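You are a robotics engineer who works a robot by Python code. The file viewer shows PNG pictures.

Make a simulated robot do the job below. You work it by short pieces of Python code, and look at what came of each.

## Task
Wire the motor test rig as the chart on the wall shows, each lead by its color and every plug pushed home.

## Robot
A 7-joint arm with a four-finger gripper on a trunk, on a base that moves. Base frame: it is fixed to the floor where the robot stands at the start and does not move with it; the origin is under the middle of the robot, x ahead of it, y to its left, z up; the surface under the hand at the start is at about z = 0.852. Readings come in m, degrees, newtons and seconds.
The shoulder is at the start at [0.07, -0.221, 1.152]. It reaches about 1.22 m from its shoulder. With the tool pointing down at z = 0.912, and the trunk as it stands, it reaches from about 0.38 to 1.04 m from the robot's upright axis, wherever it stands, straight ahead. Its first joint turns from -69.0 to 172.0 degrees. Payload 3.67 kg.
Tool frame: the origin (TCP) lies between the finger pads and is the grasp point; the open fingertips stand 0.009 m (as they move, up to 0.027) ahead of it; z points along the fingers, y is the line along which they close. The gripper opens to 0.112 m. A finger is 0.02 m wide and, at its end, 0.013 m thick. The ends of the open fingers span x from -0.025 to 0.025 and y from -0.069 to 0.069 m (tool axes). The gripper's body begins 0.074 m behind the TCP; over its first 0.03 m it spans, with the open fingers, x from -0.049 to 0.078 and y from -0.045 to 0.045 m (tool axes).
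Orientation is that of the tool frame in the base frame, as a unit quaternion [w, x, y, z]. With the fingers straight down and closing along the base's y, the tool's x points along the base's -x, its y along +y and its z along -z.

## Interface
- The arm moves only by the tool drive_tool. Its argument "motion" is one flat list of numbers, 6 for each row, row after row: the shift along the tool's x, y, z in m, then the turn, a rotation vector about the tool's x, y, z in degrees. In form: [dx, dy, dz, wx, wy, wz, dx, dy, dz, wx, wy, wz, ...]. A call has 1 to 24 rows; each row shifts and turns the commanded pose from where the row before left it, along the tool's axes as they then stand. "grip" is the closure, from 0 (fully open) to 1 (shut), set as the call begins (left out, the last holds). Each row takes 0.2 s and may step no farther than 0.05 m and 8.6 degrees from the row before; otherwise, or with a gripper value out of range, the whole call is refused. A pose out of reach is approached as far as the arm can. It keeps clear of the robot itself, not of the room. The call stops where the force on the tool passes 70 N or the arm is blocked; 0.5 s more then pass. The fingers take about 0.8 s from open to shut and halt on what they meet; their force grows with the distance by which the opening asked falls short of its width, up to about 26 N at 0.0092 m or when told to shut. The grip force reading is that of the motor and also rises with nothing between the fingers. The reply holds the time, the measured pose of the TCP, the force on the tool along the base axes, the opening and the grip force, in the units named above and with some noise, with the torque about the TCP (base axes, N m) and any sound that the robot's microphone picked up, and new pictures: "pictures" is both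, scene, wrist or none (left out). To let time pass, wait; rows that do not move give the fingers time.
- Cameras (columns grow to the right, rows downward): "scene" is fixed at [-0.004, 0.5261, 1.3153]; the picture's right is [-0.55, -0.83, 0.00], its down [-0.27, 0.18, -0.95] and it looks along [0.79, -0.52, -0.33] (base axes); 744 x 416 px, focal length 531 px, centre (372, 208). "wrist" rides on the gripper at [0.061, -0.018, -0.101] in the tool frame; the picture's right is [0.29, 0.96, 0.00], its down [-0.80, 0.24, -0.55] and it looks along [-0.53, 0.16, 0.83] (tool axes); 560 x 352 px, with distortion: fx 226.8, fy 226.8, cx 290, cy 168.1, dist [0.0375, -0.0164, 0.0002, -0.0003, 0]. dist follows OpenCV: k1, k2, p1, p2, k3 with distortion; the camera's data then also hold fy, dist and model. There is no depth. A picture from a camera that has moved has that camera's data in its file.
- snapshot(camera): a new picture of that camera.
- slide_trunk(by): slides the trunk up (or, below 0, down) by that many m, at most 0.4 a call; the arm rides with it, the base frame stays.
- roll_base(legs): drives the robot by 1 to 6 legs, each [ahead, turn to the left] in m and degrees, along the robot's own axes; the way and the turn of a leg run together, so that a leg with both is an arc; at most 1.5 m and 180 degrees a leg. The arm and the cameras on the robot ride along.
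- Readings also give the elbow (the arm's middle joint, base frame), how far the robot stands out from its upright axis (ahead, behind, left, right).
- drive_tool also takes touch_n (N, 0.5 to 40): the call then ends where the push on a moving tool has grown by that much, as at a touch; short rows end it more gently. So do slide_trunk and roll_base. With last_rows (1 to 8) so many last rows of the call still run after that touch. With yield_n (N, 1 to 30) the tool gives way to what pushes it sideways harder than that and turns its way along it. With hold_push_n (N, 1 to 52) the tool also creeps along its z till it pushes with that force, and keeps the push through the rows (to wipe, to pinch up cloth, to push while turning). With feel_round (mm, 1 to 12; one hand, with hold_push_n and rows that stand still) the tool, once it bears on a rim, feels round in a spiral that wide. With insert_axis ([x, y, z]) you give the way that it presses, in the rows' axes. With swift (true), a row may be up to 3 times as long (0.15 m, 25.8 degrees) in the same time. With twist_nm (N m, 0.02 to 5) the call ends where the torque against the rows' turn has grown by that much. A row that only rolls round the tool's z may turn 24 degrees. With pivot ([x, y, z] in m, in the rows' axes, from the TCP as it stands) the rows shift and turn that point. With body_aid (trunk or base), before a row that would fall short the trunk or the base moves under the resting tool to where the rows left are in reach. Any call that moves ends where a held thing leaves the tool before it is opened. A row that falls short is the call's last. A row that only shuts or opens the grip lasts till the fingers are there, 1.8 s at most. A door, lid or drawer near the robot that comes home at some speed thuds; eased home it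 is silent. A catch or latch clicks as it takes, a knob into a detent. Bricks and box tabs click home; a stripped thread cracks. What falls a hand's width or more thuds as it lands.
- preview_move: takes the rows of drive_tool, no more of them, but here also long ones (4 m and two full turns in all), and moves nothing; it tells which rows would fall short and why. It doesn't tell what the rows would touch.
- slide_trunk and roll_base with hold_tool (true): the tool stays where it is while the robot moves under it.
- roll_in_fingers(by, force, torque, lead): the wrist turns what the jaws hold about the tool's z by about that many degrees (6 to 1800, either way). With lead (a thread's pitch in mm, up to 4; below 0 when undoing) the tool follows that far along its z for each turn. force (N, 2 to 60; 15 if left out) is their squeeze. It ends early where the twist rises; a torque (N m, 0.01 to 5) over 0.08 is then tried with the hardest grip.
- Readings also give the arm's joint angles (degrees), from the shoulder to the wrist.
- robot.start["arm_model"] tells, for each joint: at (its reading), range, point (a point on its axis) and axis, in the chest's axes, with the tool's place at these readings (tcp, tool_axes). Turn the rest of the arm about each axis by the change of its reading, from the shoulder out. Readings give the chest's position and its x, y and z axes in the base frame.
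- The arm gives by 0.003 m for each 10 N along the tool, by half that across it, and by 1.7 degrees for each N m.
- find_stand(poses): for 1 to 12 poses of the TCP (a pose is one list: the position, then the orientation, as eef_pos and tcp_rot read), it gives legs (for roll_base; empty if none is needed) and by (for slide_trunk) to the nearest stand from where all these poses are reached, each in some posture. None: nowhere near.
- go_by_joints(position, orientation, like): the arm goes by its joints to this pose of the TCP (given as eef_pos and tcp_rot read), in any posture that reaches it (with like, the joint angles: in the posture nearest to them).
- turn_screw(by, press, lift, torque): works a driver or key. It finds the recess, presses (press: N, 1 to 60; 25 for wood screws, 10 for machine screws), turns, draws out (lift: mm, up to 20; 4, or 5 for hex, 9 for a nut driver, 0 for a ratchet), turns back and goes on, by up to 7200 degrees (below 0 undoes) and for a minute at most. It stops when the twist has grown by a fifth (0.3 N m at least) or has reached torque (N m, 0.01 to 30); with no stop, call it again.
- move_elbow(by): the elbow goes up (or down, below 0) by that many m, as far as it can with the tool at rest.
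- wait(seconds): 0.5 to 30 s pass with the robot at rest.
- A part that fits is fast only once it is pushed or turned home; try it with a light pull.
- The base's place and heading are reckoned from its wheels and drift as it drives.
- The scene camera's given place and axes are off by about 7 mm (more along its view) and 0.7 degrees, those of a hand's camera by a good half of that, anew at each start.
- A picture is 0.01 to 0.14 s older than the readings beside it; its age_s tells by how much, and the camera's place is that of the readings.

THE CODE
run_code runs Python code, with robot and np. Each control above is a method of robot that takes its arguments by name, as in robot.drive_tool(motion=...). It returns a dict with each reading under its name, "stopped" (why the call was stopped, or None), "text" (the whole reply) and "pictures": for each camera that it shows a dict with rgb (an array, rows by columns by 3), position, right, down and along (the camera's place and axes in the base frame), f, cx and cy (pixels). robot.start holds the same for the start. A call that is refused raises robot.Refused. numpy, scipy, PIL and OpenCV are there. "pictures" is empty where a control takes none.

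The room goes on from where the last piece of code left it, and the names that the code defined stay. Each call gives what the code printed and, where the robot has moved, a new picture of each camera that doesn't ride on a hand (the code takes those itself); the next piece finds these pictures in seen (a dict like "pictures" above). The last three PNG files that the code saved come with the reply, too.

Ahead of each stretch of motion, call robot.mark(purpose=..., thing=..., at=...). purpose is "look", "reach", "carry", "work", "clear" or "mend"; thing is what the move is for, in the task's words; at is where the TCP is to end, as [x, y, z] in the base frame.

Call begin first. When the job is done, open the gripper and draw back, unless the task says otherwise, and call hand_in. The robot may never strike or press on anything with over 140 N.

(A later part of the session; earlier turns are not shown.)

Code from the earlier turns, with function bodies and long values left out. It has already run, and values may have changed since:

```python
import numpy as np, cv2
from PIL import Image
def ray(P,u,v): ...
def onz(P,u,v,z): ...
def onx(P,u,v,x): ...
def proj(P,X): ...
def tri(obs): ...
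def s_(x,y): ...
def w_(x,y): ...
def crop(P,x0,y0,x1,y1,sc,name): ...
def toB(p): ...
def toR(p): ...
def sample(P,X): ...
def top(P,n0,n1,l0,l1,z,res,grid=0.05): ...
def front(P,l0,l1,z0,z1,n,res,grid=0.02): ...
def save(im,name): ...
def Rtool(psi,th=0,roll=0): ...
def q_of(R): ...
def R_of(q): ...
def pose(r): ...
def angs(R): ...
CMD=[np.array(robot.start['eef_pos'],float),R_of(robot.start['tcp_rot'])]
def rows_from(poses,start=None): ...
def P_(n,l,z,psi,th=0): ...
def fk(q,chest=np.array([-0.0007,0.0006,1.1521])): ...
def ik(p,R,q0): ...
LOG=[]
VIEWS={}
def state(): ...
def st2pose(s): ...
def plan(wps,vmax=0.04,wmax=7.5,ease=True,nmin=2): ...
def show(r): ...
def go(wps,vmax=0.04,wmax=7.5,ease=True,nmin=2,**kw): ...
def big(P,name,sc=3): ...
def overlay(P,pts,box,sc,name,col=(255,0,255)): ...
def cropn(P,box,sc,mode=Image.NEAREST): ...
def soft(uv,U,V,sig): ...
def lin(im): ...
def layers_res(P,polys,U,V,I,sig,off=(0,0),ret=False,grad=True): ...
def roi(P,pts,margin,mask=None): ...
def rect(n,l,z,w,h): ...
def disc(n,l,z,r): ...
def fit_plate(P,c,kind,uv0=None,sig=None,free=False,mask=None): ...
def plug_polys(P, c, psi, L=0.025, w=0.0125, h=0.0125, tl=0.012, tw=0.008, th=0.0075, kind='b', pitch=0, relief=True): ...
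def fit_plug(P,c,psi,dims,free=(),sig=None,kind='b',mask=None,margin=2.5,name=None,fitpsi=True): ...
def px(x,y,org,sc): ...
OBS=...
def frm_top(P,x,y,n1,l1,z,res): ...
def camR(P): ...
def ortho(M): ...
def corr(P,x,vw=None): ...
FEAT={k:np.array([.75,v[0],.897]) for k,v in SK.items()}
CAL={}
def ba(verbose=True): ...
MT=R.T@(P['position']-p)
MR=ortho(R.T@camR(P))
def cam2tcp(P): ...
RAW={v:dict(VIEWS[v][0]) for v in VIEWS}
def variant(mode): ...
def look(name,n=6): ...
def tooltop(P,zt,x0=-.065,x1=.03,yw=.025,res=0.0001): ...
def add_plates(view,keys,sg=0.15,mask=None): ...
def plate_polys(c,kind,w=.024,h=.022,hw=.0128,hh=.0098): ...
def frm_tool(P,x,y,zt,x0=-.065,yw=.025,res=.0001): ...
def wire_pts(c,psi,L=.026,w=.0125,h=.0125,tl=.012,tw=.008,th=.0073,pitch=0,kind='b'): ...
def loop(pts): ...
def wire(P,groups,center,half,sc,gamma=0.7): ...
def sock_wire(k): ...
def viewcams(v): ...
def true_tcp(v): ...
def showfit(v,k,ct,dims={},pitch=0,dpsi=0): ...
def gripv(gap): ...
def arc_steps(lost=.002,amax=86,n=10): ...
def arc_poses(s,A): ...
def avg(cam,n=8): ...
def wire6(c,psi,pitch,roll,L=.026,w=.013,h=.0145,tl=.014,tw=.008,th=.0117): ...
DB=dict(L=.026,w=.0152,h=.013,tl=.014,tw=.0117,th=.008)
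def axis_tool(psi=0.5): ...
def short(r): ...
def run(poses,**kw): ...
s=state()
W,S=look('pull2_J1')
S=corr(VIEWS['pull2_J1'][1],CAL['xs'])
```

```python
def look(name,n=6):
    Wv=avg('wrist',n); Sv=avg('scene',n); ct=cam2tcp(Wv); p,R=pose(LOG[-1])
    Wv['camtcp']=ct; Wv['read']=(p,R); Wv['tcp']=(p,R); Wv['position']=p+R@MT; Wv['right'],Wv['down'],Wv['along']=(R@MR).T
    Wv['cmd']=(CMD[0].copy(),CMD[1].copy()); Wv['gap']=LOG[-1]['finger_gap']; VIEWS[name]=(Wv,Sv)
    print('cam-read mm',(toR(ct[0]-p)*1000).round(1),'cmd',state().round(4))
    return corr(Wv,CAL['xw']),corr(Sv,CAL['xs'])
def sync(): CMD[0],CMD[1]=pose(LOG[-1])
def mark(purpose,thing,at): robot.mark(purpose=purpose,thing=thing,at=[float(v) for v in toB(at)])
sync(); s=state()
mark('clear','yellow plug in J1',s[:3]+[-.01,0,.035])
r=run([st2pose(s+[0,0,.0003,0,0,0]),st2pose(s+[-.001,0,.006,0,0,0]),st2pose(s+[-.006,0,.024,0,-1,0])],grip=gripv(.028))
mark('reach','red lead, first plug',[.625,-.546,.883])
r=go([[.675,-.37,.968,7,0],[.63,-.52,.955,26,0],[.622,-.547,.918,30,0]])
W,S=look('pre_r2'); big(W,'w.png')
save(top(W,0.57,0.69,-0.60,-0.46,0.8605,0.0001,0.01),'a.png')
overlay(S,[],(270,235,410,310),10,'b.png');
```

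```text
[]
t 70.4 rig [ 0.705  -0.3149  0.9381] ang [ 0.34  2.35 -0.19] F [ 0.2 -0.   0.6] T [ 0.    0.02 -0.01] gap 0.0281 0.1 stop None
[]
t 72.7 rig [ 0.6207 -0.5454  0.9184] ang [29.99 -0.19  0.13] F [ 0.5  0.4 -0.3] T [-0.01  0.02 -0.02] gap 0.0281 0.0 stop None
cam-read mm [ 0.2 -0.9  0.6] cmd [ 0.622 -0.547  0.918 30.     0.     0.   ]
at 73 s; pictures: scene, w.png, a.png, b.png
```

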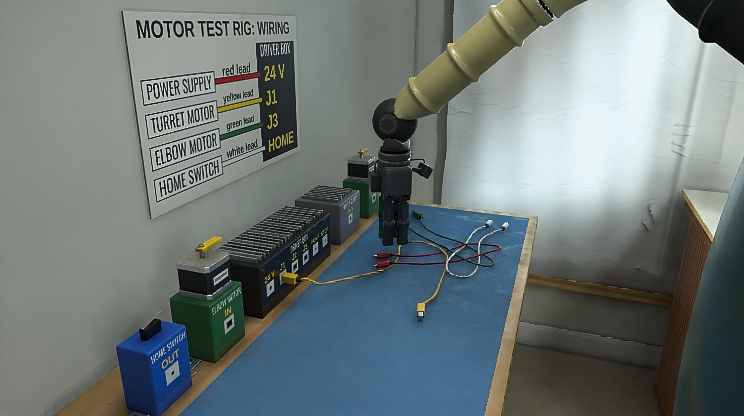

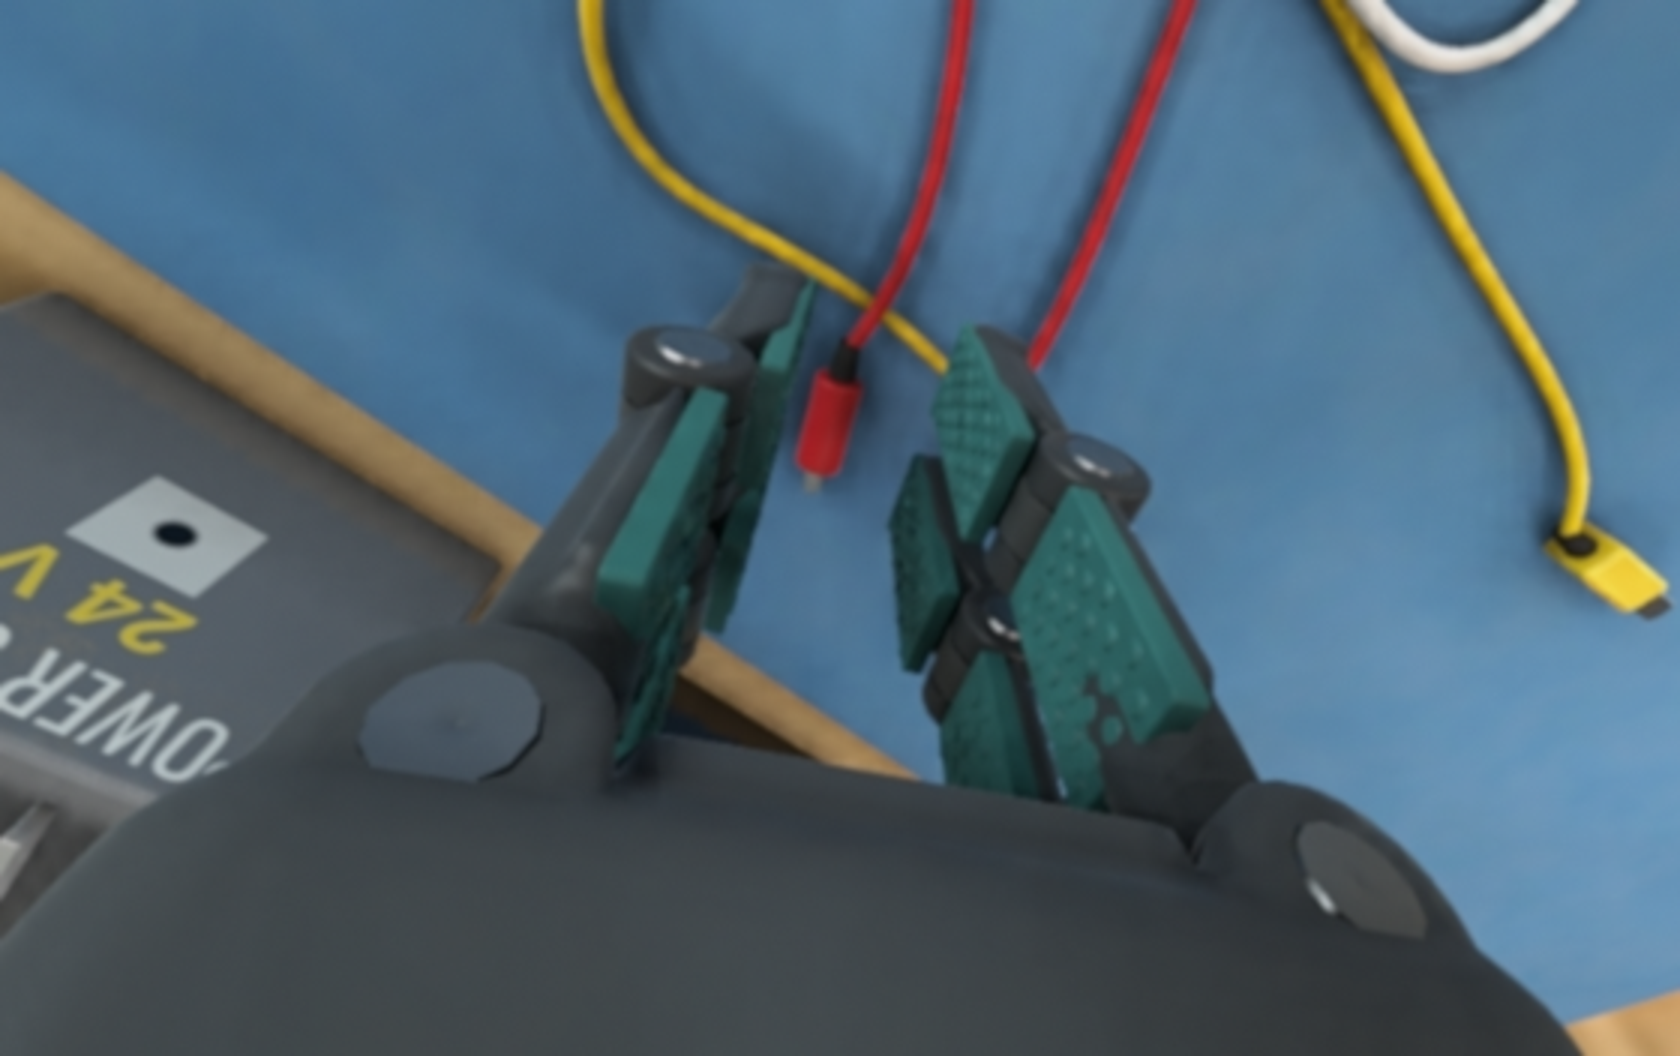

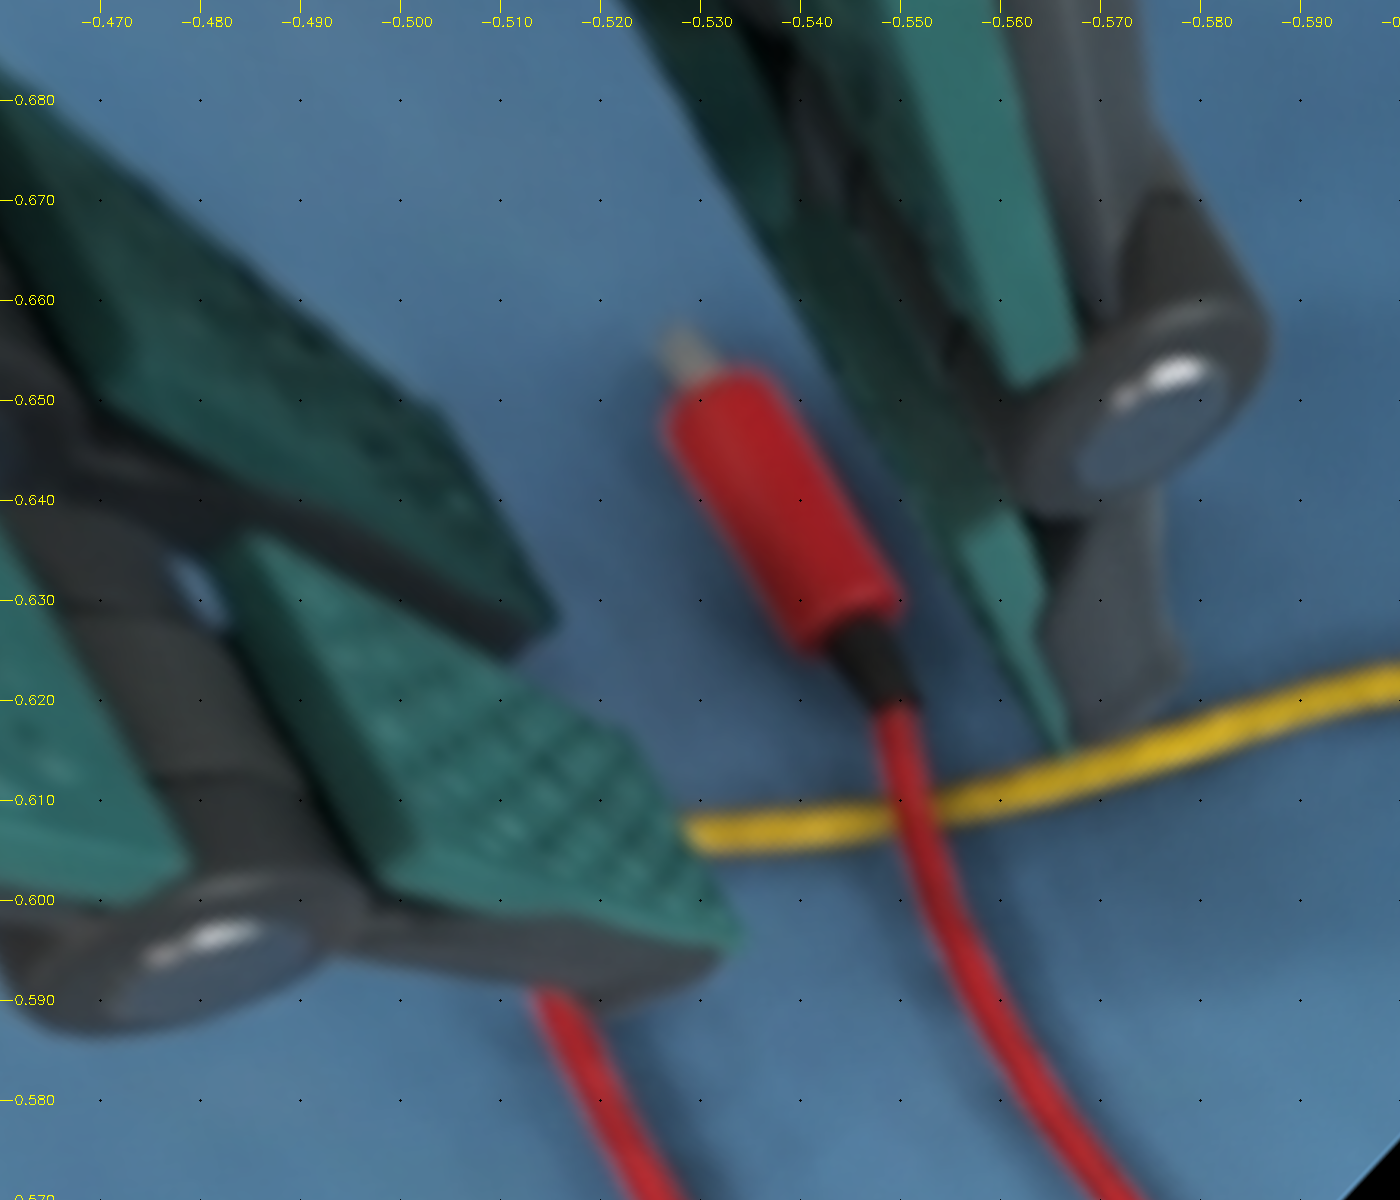

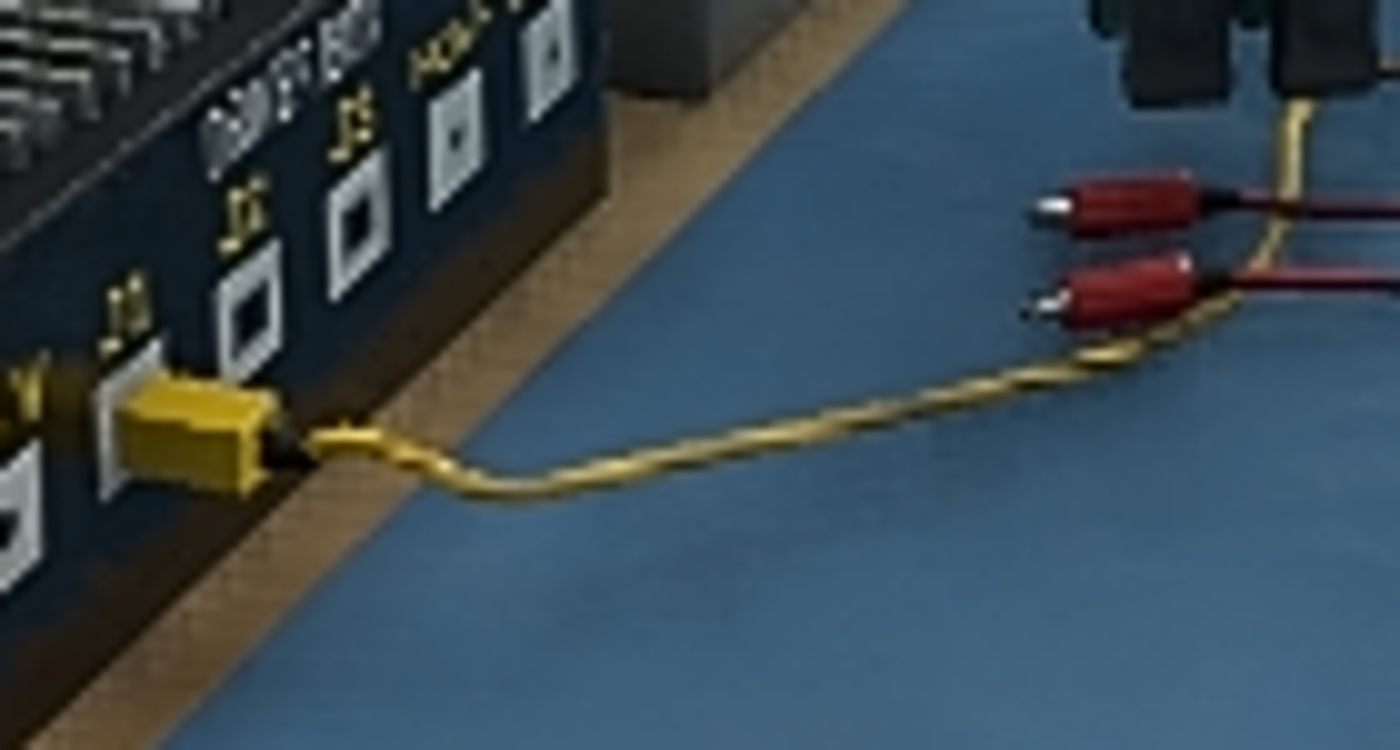

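```python
add_plates('pre_r2',['ps'],0.2); ba(False); print(FEAT['ps'],CAL['Vw']['pre_r2'].round(2))
sync()
r=go([[.623,-.5463,.90,30.5,-1.5],[.6238,-.5462,.8828,30.5,-2]],vmax=.015)
r=run([tuple(CMD)],grip=1.0)
W,S=look('grip_r2')
DR=dict(L=.024,w=.013,h=.013,tl=.0095,tw=.0055,th=.0055,kind='r')
showfit('grip_r2',None,[-.030,0.0003,.0235],DR,pitch=2)
```

```text
pre_r2 ps [ 57.94 177.84] [2.85 0.45] 0.021
[ 0.7508 -0.6301  0.8934] [ 0.32 -0.3   0.23 -0.01 -0.05 -0.05]
[]
t 73.8 rig [ 0.6242 -0.5462  0.8824] ang [30.47 -1.91  0.03] F [0.8 1.4 2.5] T [0.05 0.06 0.  ] gap 0.0281 0.3 stop None
['mean force: [-2.19, 0.63, 2.48]']
t 74.7 rig [ 0.6235 -0.5462  0.882 ] ang [30.47 -2.16  0.06] F [-1.9  2.5  1.2] T [ 0.09  0.04 -0.01] gap 0.0123 25.8 stop None
cam-read mm [-0.1  0.   0.5] cmd [ 0.6238 -0.5462  0.8828 30.5    -2.     -0.    ]
crop origin 237 135 scale 11
crop origin 357 234 scale 20
at 75 s; pictures: scene, a.png, b.png
```

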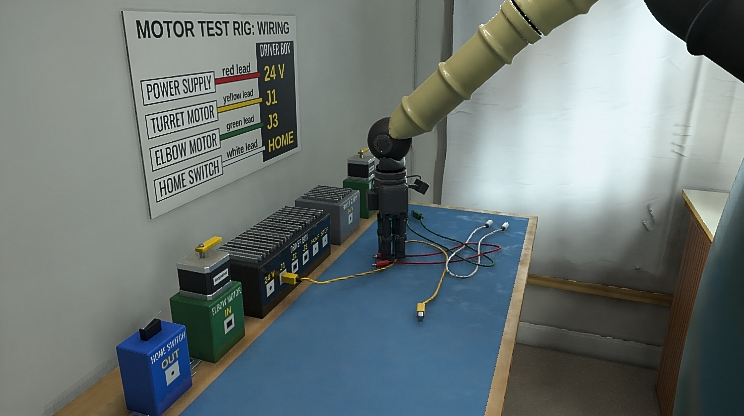

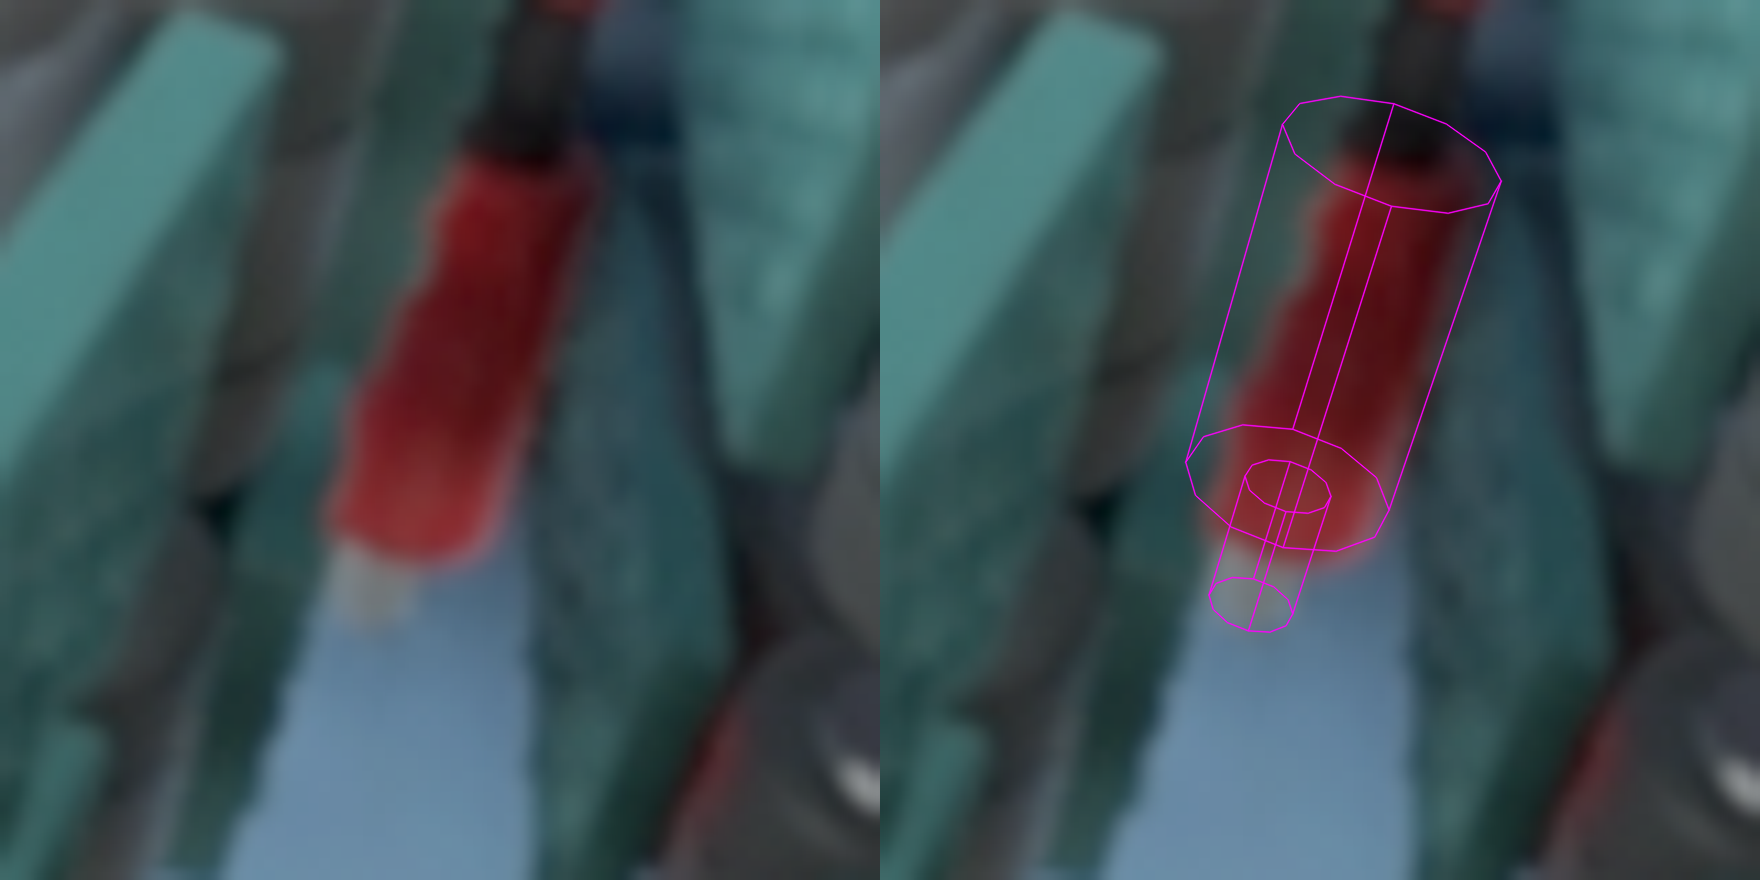

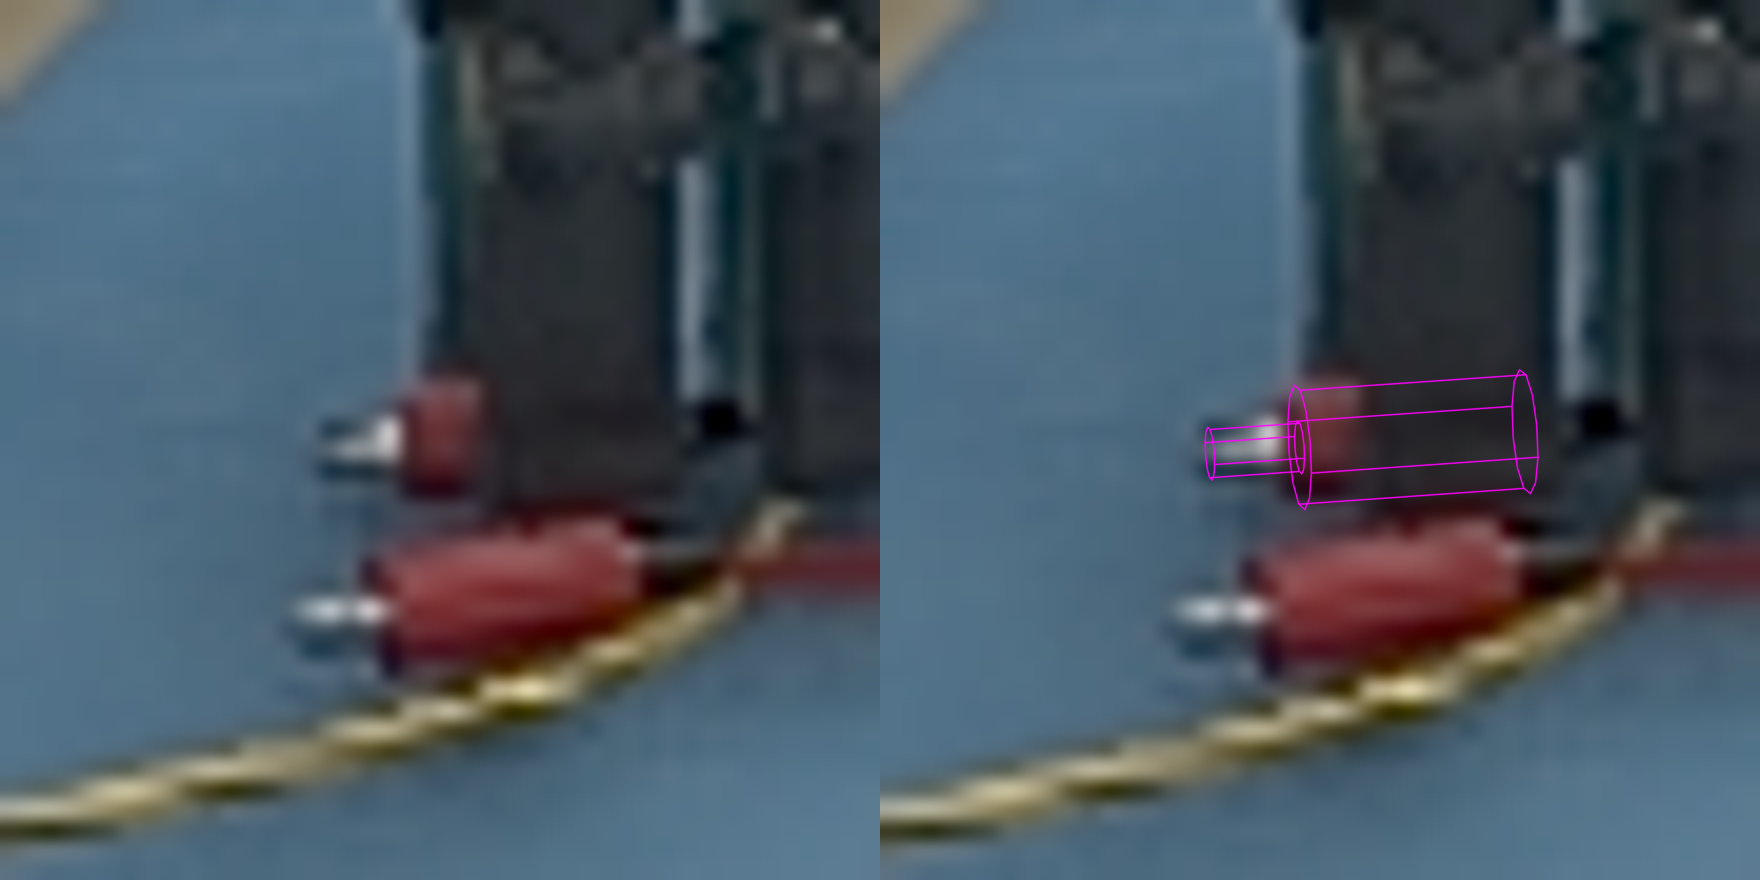

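```python
mark('carry','red lead, plug to power supply',[.719,-.630,.918])
r=go([[.630,-.548,.905,28,-2],[.675,-.605,.924,8,-2],[.695,-.627,.9195,1,-2],[.7045,-.6301,.918,0.5,-2]],vmax=.03)
W,S=look('pre_ps'); big(W,'w.png')
DR=dict(L=.024,w=.012,h=.012,tl=.0095,tw=.0055,th=.0055,kind='r')
showfit('pre_ps','ps',[-.0312,0.0003,.0232],DR,pitch=2)
```

```text
[]
t 76.6 rig [ 0.7049 -0.631   0.9191] ang [ 0.75 -2.03 -0.28] F [-0.8  0.1  0. ] T [-0.    0.01  0.  ] gap 0.0123 26.0 stop None
cam-read mm [ 0.5 -1.1 -1.7] cmd [ 0.7045 -0.6301  0.918   0.5    -2.      0.    ]
crop origin 234 135 scale 11
crop origin 336 196 scale 20
plug front [ 0.7353 -0.6304  0.8948] socket [ 0.7508 -0.6301  0.8934] socket-plug [15.5836  0.3347 -1.3929]
at 77 s; pictures: scene, w.png, a.png, b.png
```

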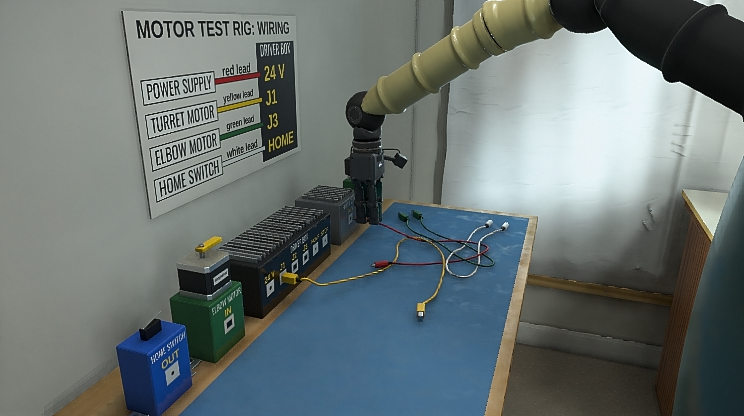

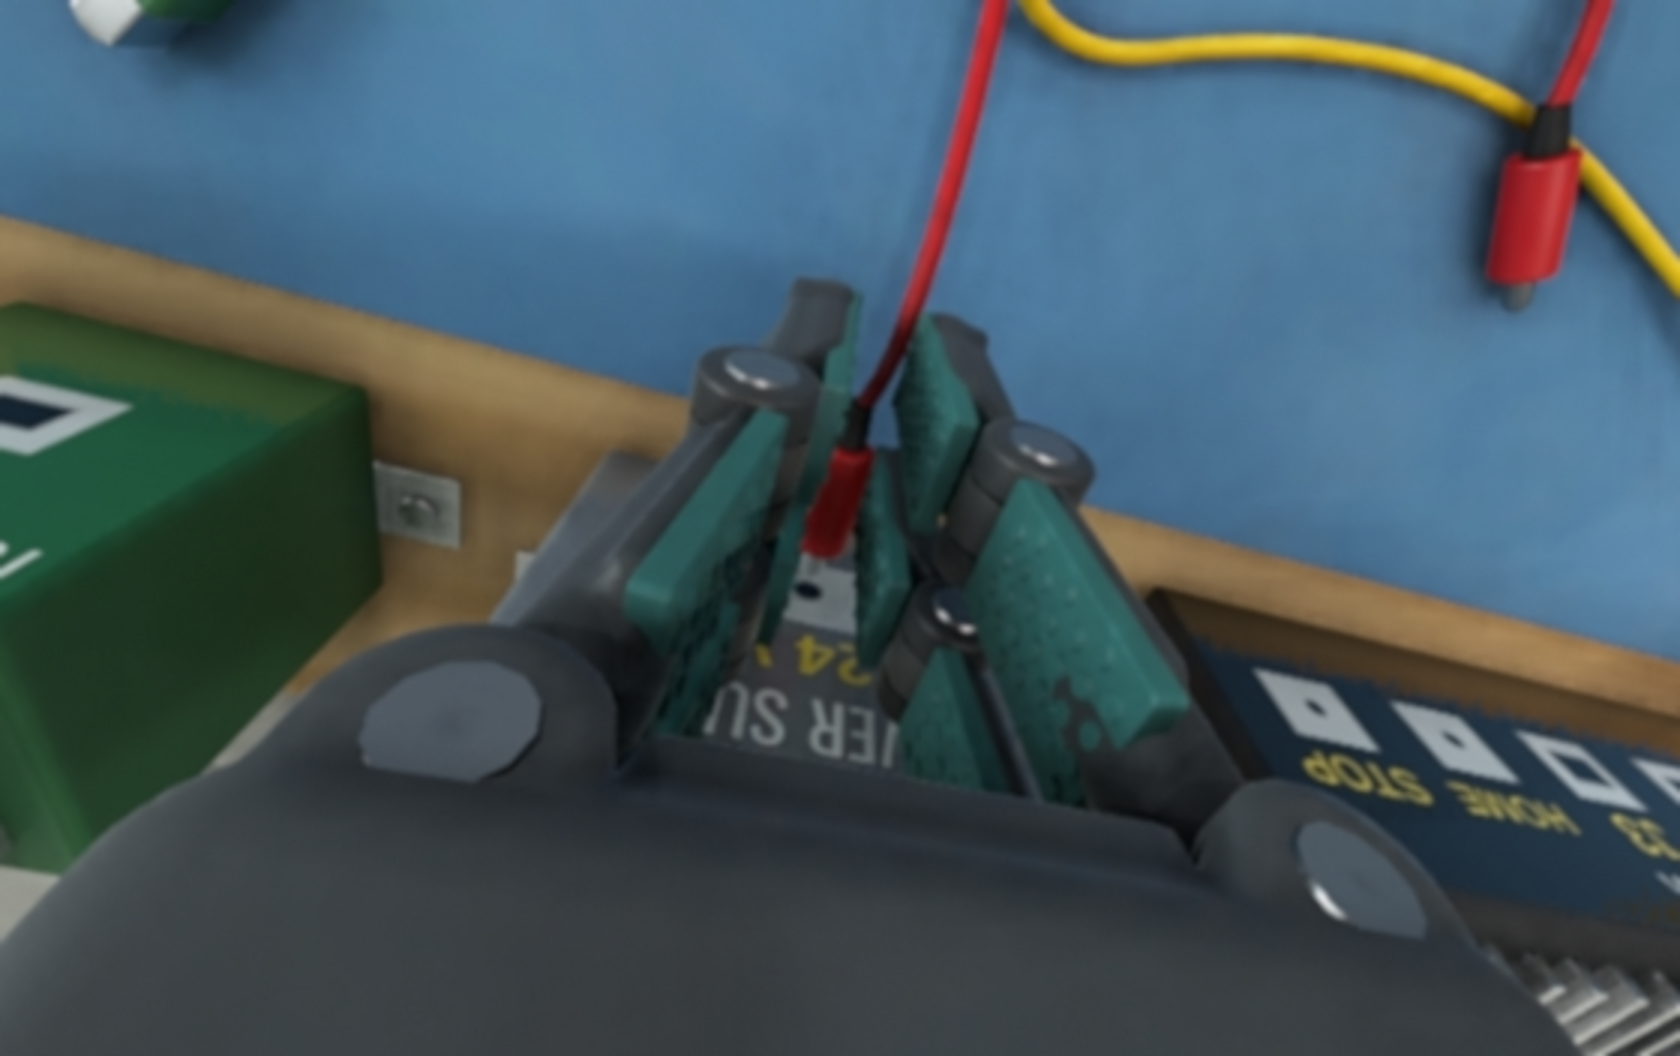

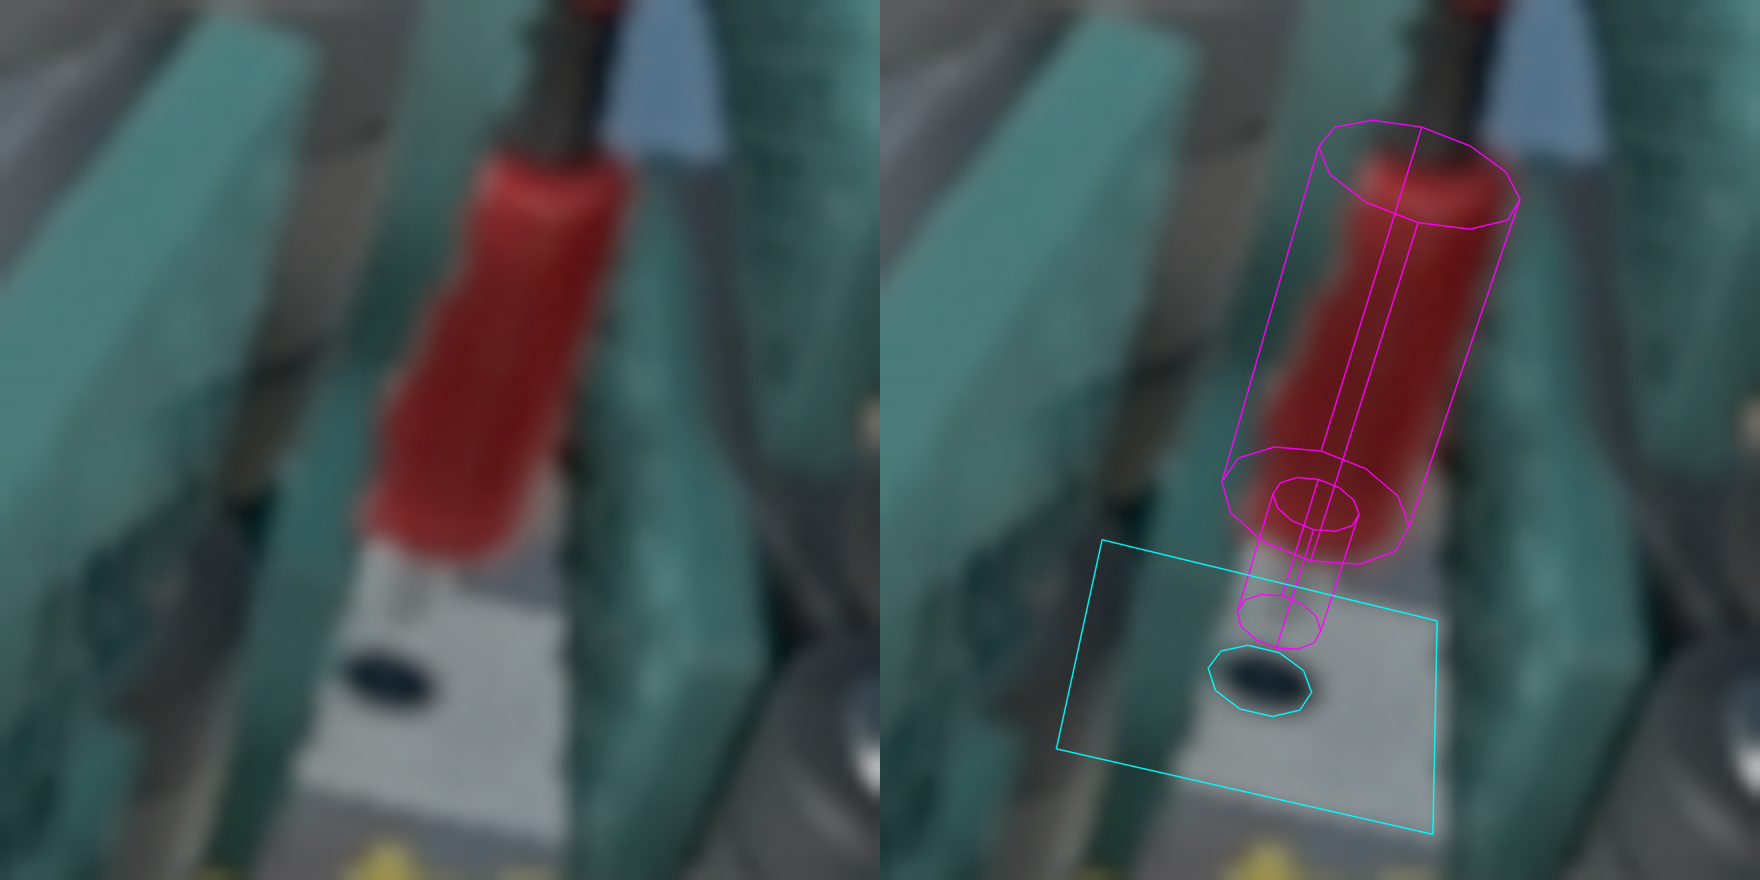

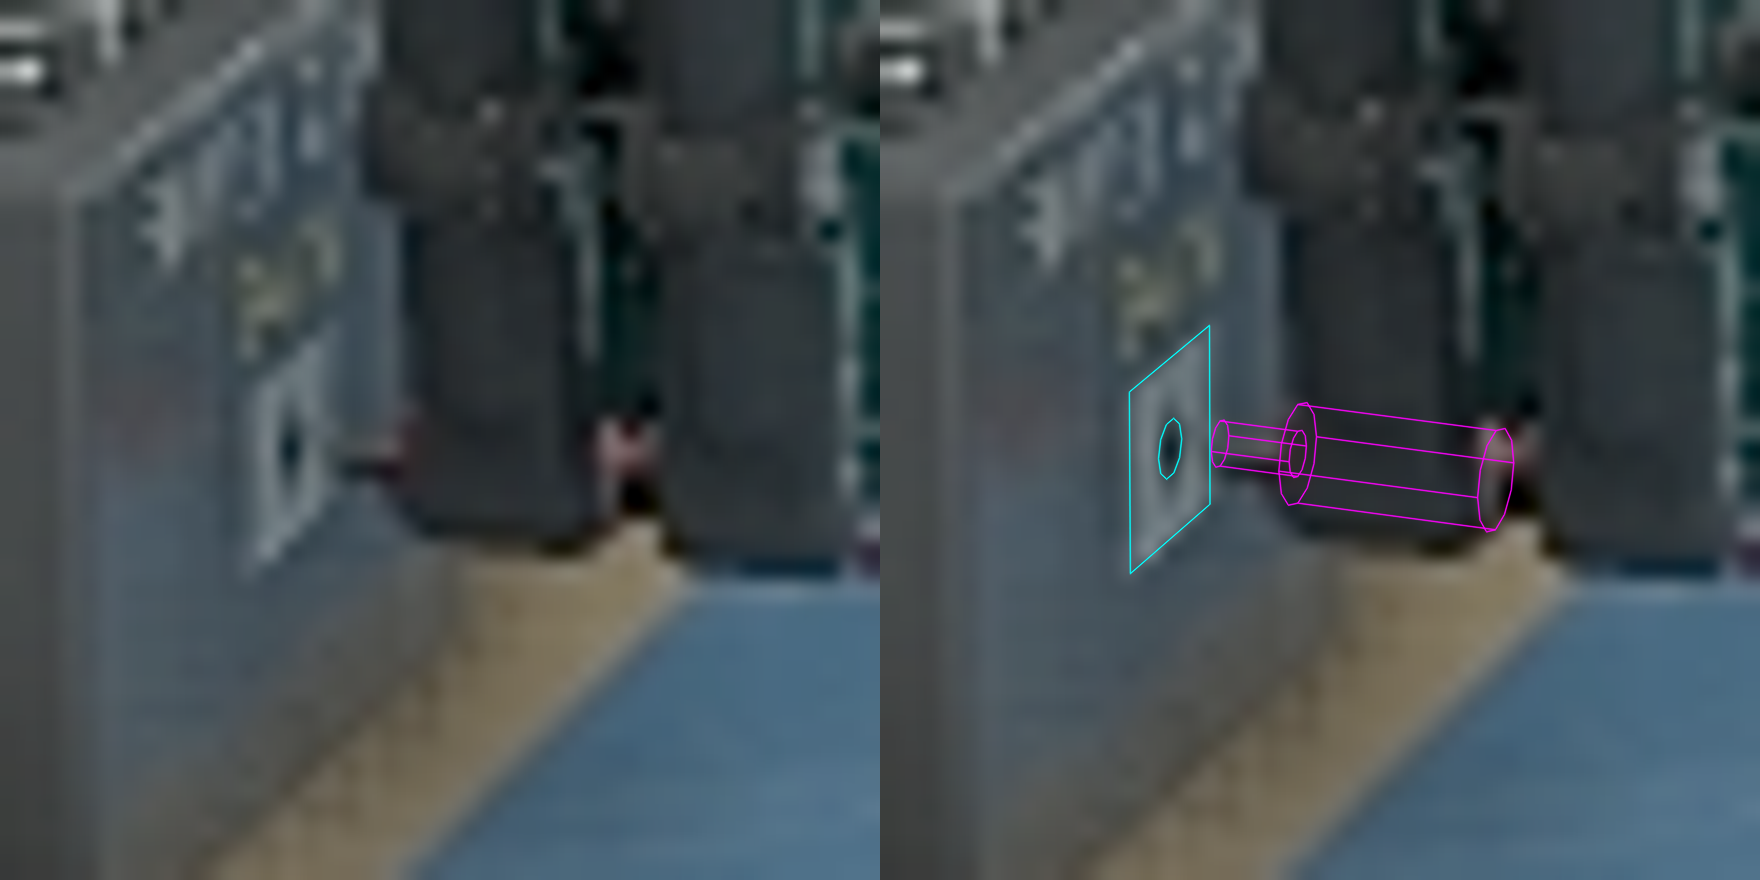

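```python
add_plates('pre_ps',['STOP','HOME','J3'],0.2)
OBS.append(('pre_ps','ps',px(389,681,(234,135),11),.2)); ba(False); print(FEAT['ps'],CAL['Vw']['pre_ps'].round(2))
def feed(d,dist,touch=8,step=.003):
    s=state(); d=np.array(d,float); p=np.radians(0.5); f=np.array([np.cos(p),np.sin(p),0,0,0,0])
    ws=[s+d*.7+f*.001,s+d+f*.0025]+[s+d+f*x for x in np.arange(.0025+step,dist+step*.99,step)]
    return run([st2pose(w) for w in ws],touch_n=touch)
mark('work','red plug into power supply',[.719,-.630,.918])
r=feed([0,.0005,-.001,-.2,0,0],.02)
W,S=look('in_ps')
showfit('in_ps','ps',[-.0312,0.0003,.0235],DR,pitch=2)
```

```text
pre_ps STOP [437.85 235.82] [2.72 0.56] 0.035
pre_ps HOME [483.99 246.55] [3.24 0.64] 0.034
pre_ps J3 [526.15 256.02] [3.1  0.39] 0.04
[ 0.7501 -0.63    0.8938] [ 0.38 -0.06 -0.63 -0.05 -0.02 -0.07]
["stopped in row 6: the force on the tool changed by as much as was asked; the commanded pose now lies on the row's line, as far along as the tool got"]
t 78.3 rig [ 0.7116 -0.6322  0.9173] ang [ 0.75 -2.03 -0.28] F [-3.4 -1.   3. ] T [-0.01 -0.04 -0.01] gap 0.0123 25.7 stop stopped in row 6: the force on the tool changed by as much as was asked; the commanded pose now lies on the row's line, as far along as the tool got
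cam-read mm [-0.7  1.   0.5] cmd [ 0.7116 -0.6322  0.9173  0.7501 -2.0323 -0.2772]
crop origin 234 135 scale 11
crop origin 333 196 scale 20
plug front [ 0.742  -0.6316  0.8927] socket [ 0.7501 -0.63    0.8938] socket-plug [8.1352 1.5965 1.0861]
at 78 s; pictures: scene, a.png, b.png
```

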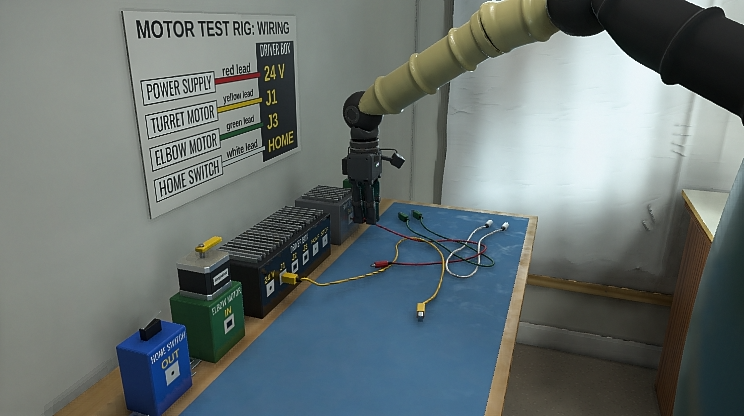

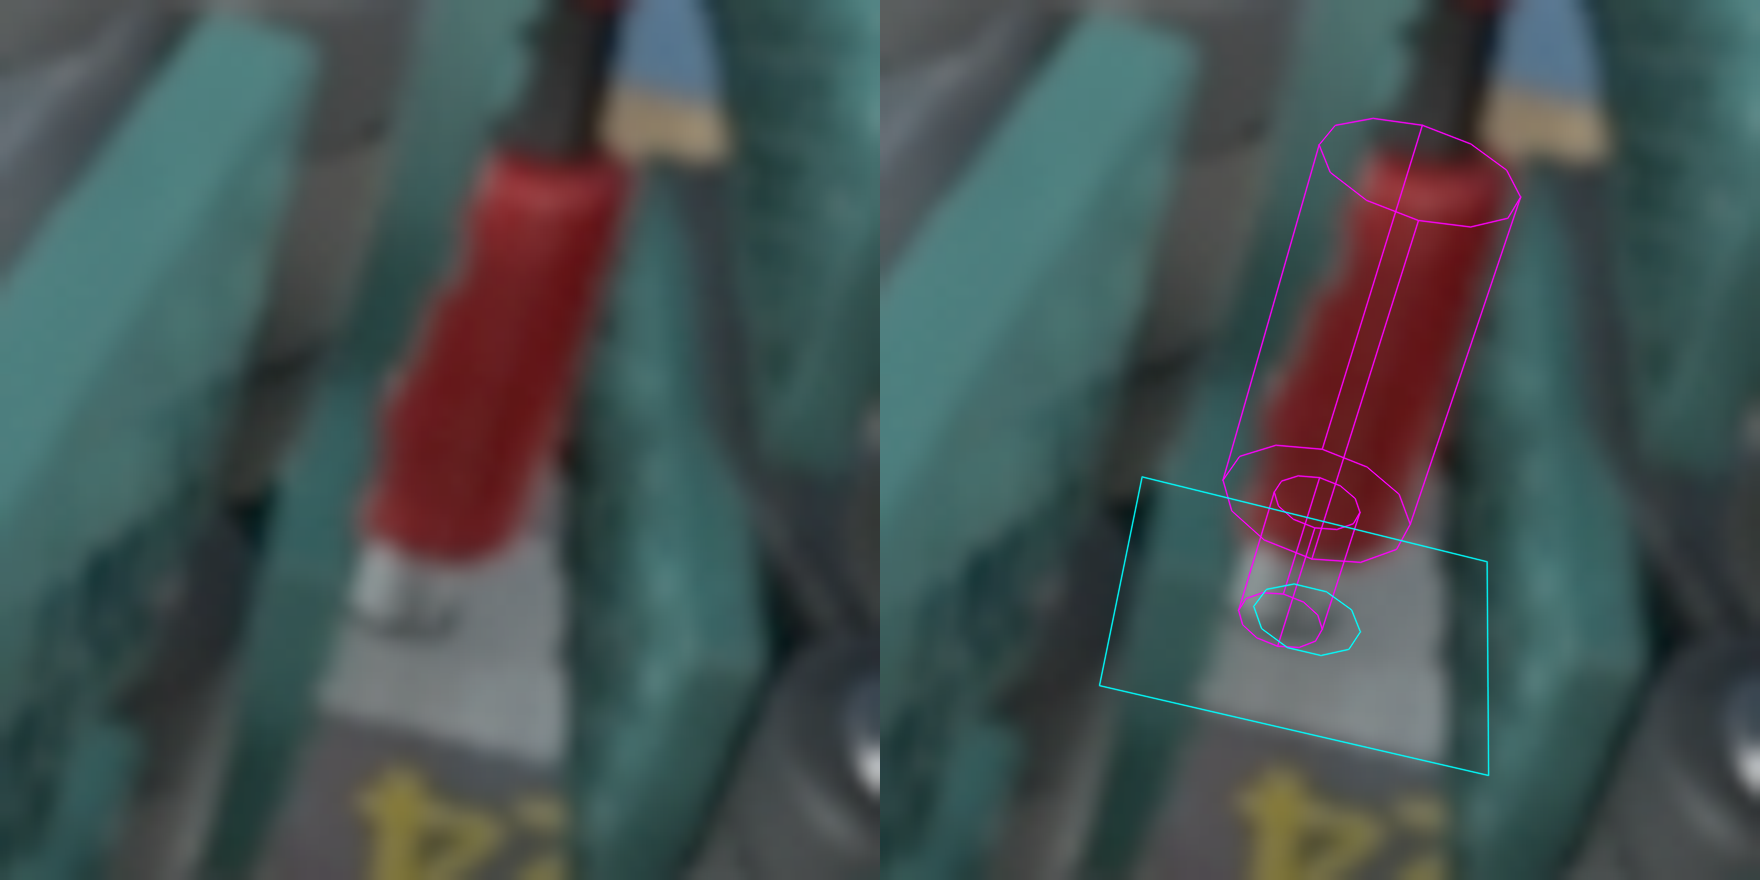

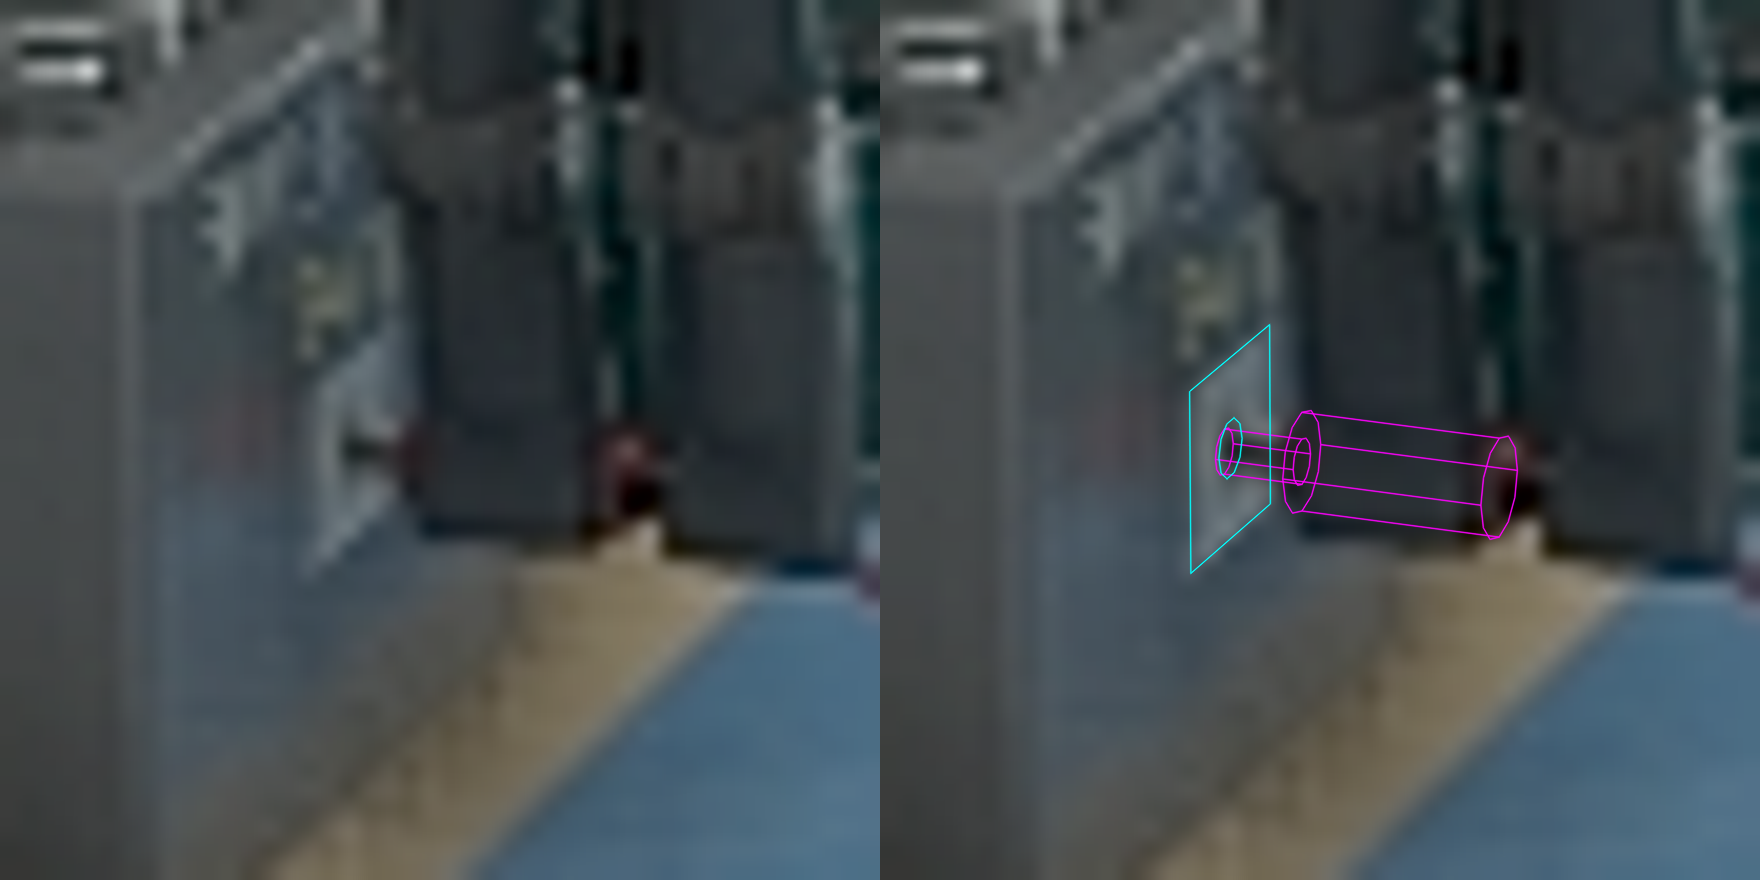

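```python
s=state()
r=run([st2pose(s+[0,-.0002,.001,0,0,0])]*7,hold_push_n=18,insert_axis=axis_tool())
W,S=look('home_ps')
showfit('home_ps','ps',[-.0312,0.0003,.0235],DR,pitch=2)
```

```text
['mean force: [-7.52, -4.95, 2.76]', 'heard: snap']
t 80.0 rig [ 0.7184 -0.6304  0.9182] ang [ 0.86 -2.25 -0.2 ] F [-9.2  0.2  1.1] T [0.03 0.17 0.01] gap 0.0123 26.1 stop None
cam-read mm [0.6 0.8 0.8] cmd [ 0.7184 -0.6304  0.9182  0.8576 -2.2488 -0.2011]
crop origin 234 135 scale 11
crop origin 330 196 scale 20
plug front [ 0.7486 -0.6297  0.8935] socket [ 0.7501 -0.63    0.8938] socket-plug [ 1.4905 -0.3137  0.3003]
at 80 s; pictures: scene, a.png, b.png
```

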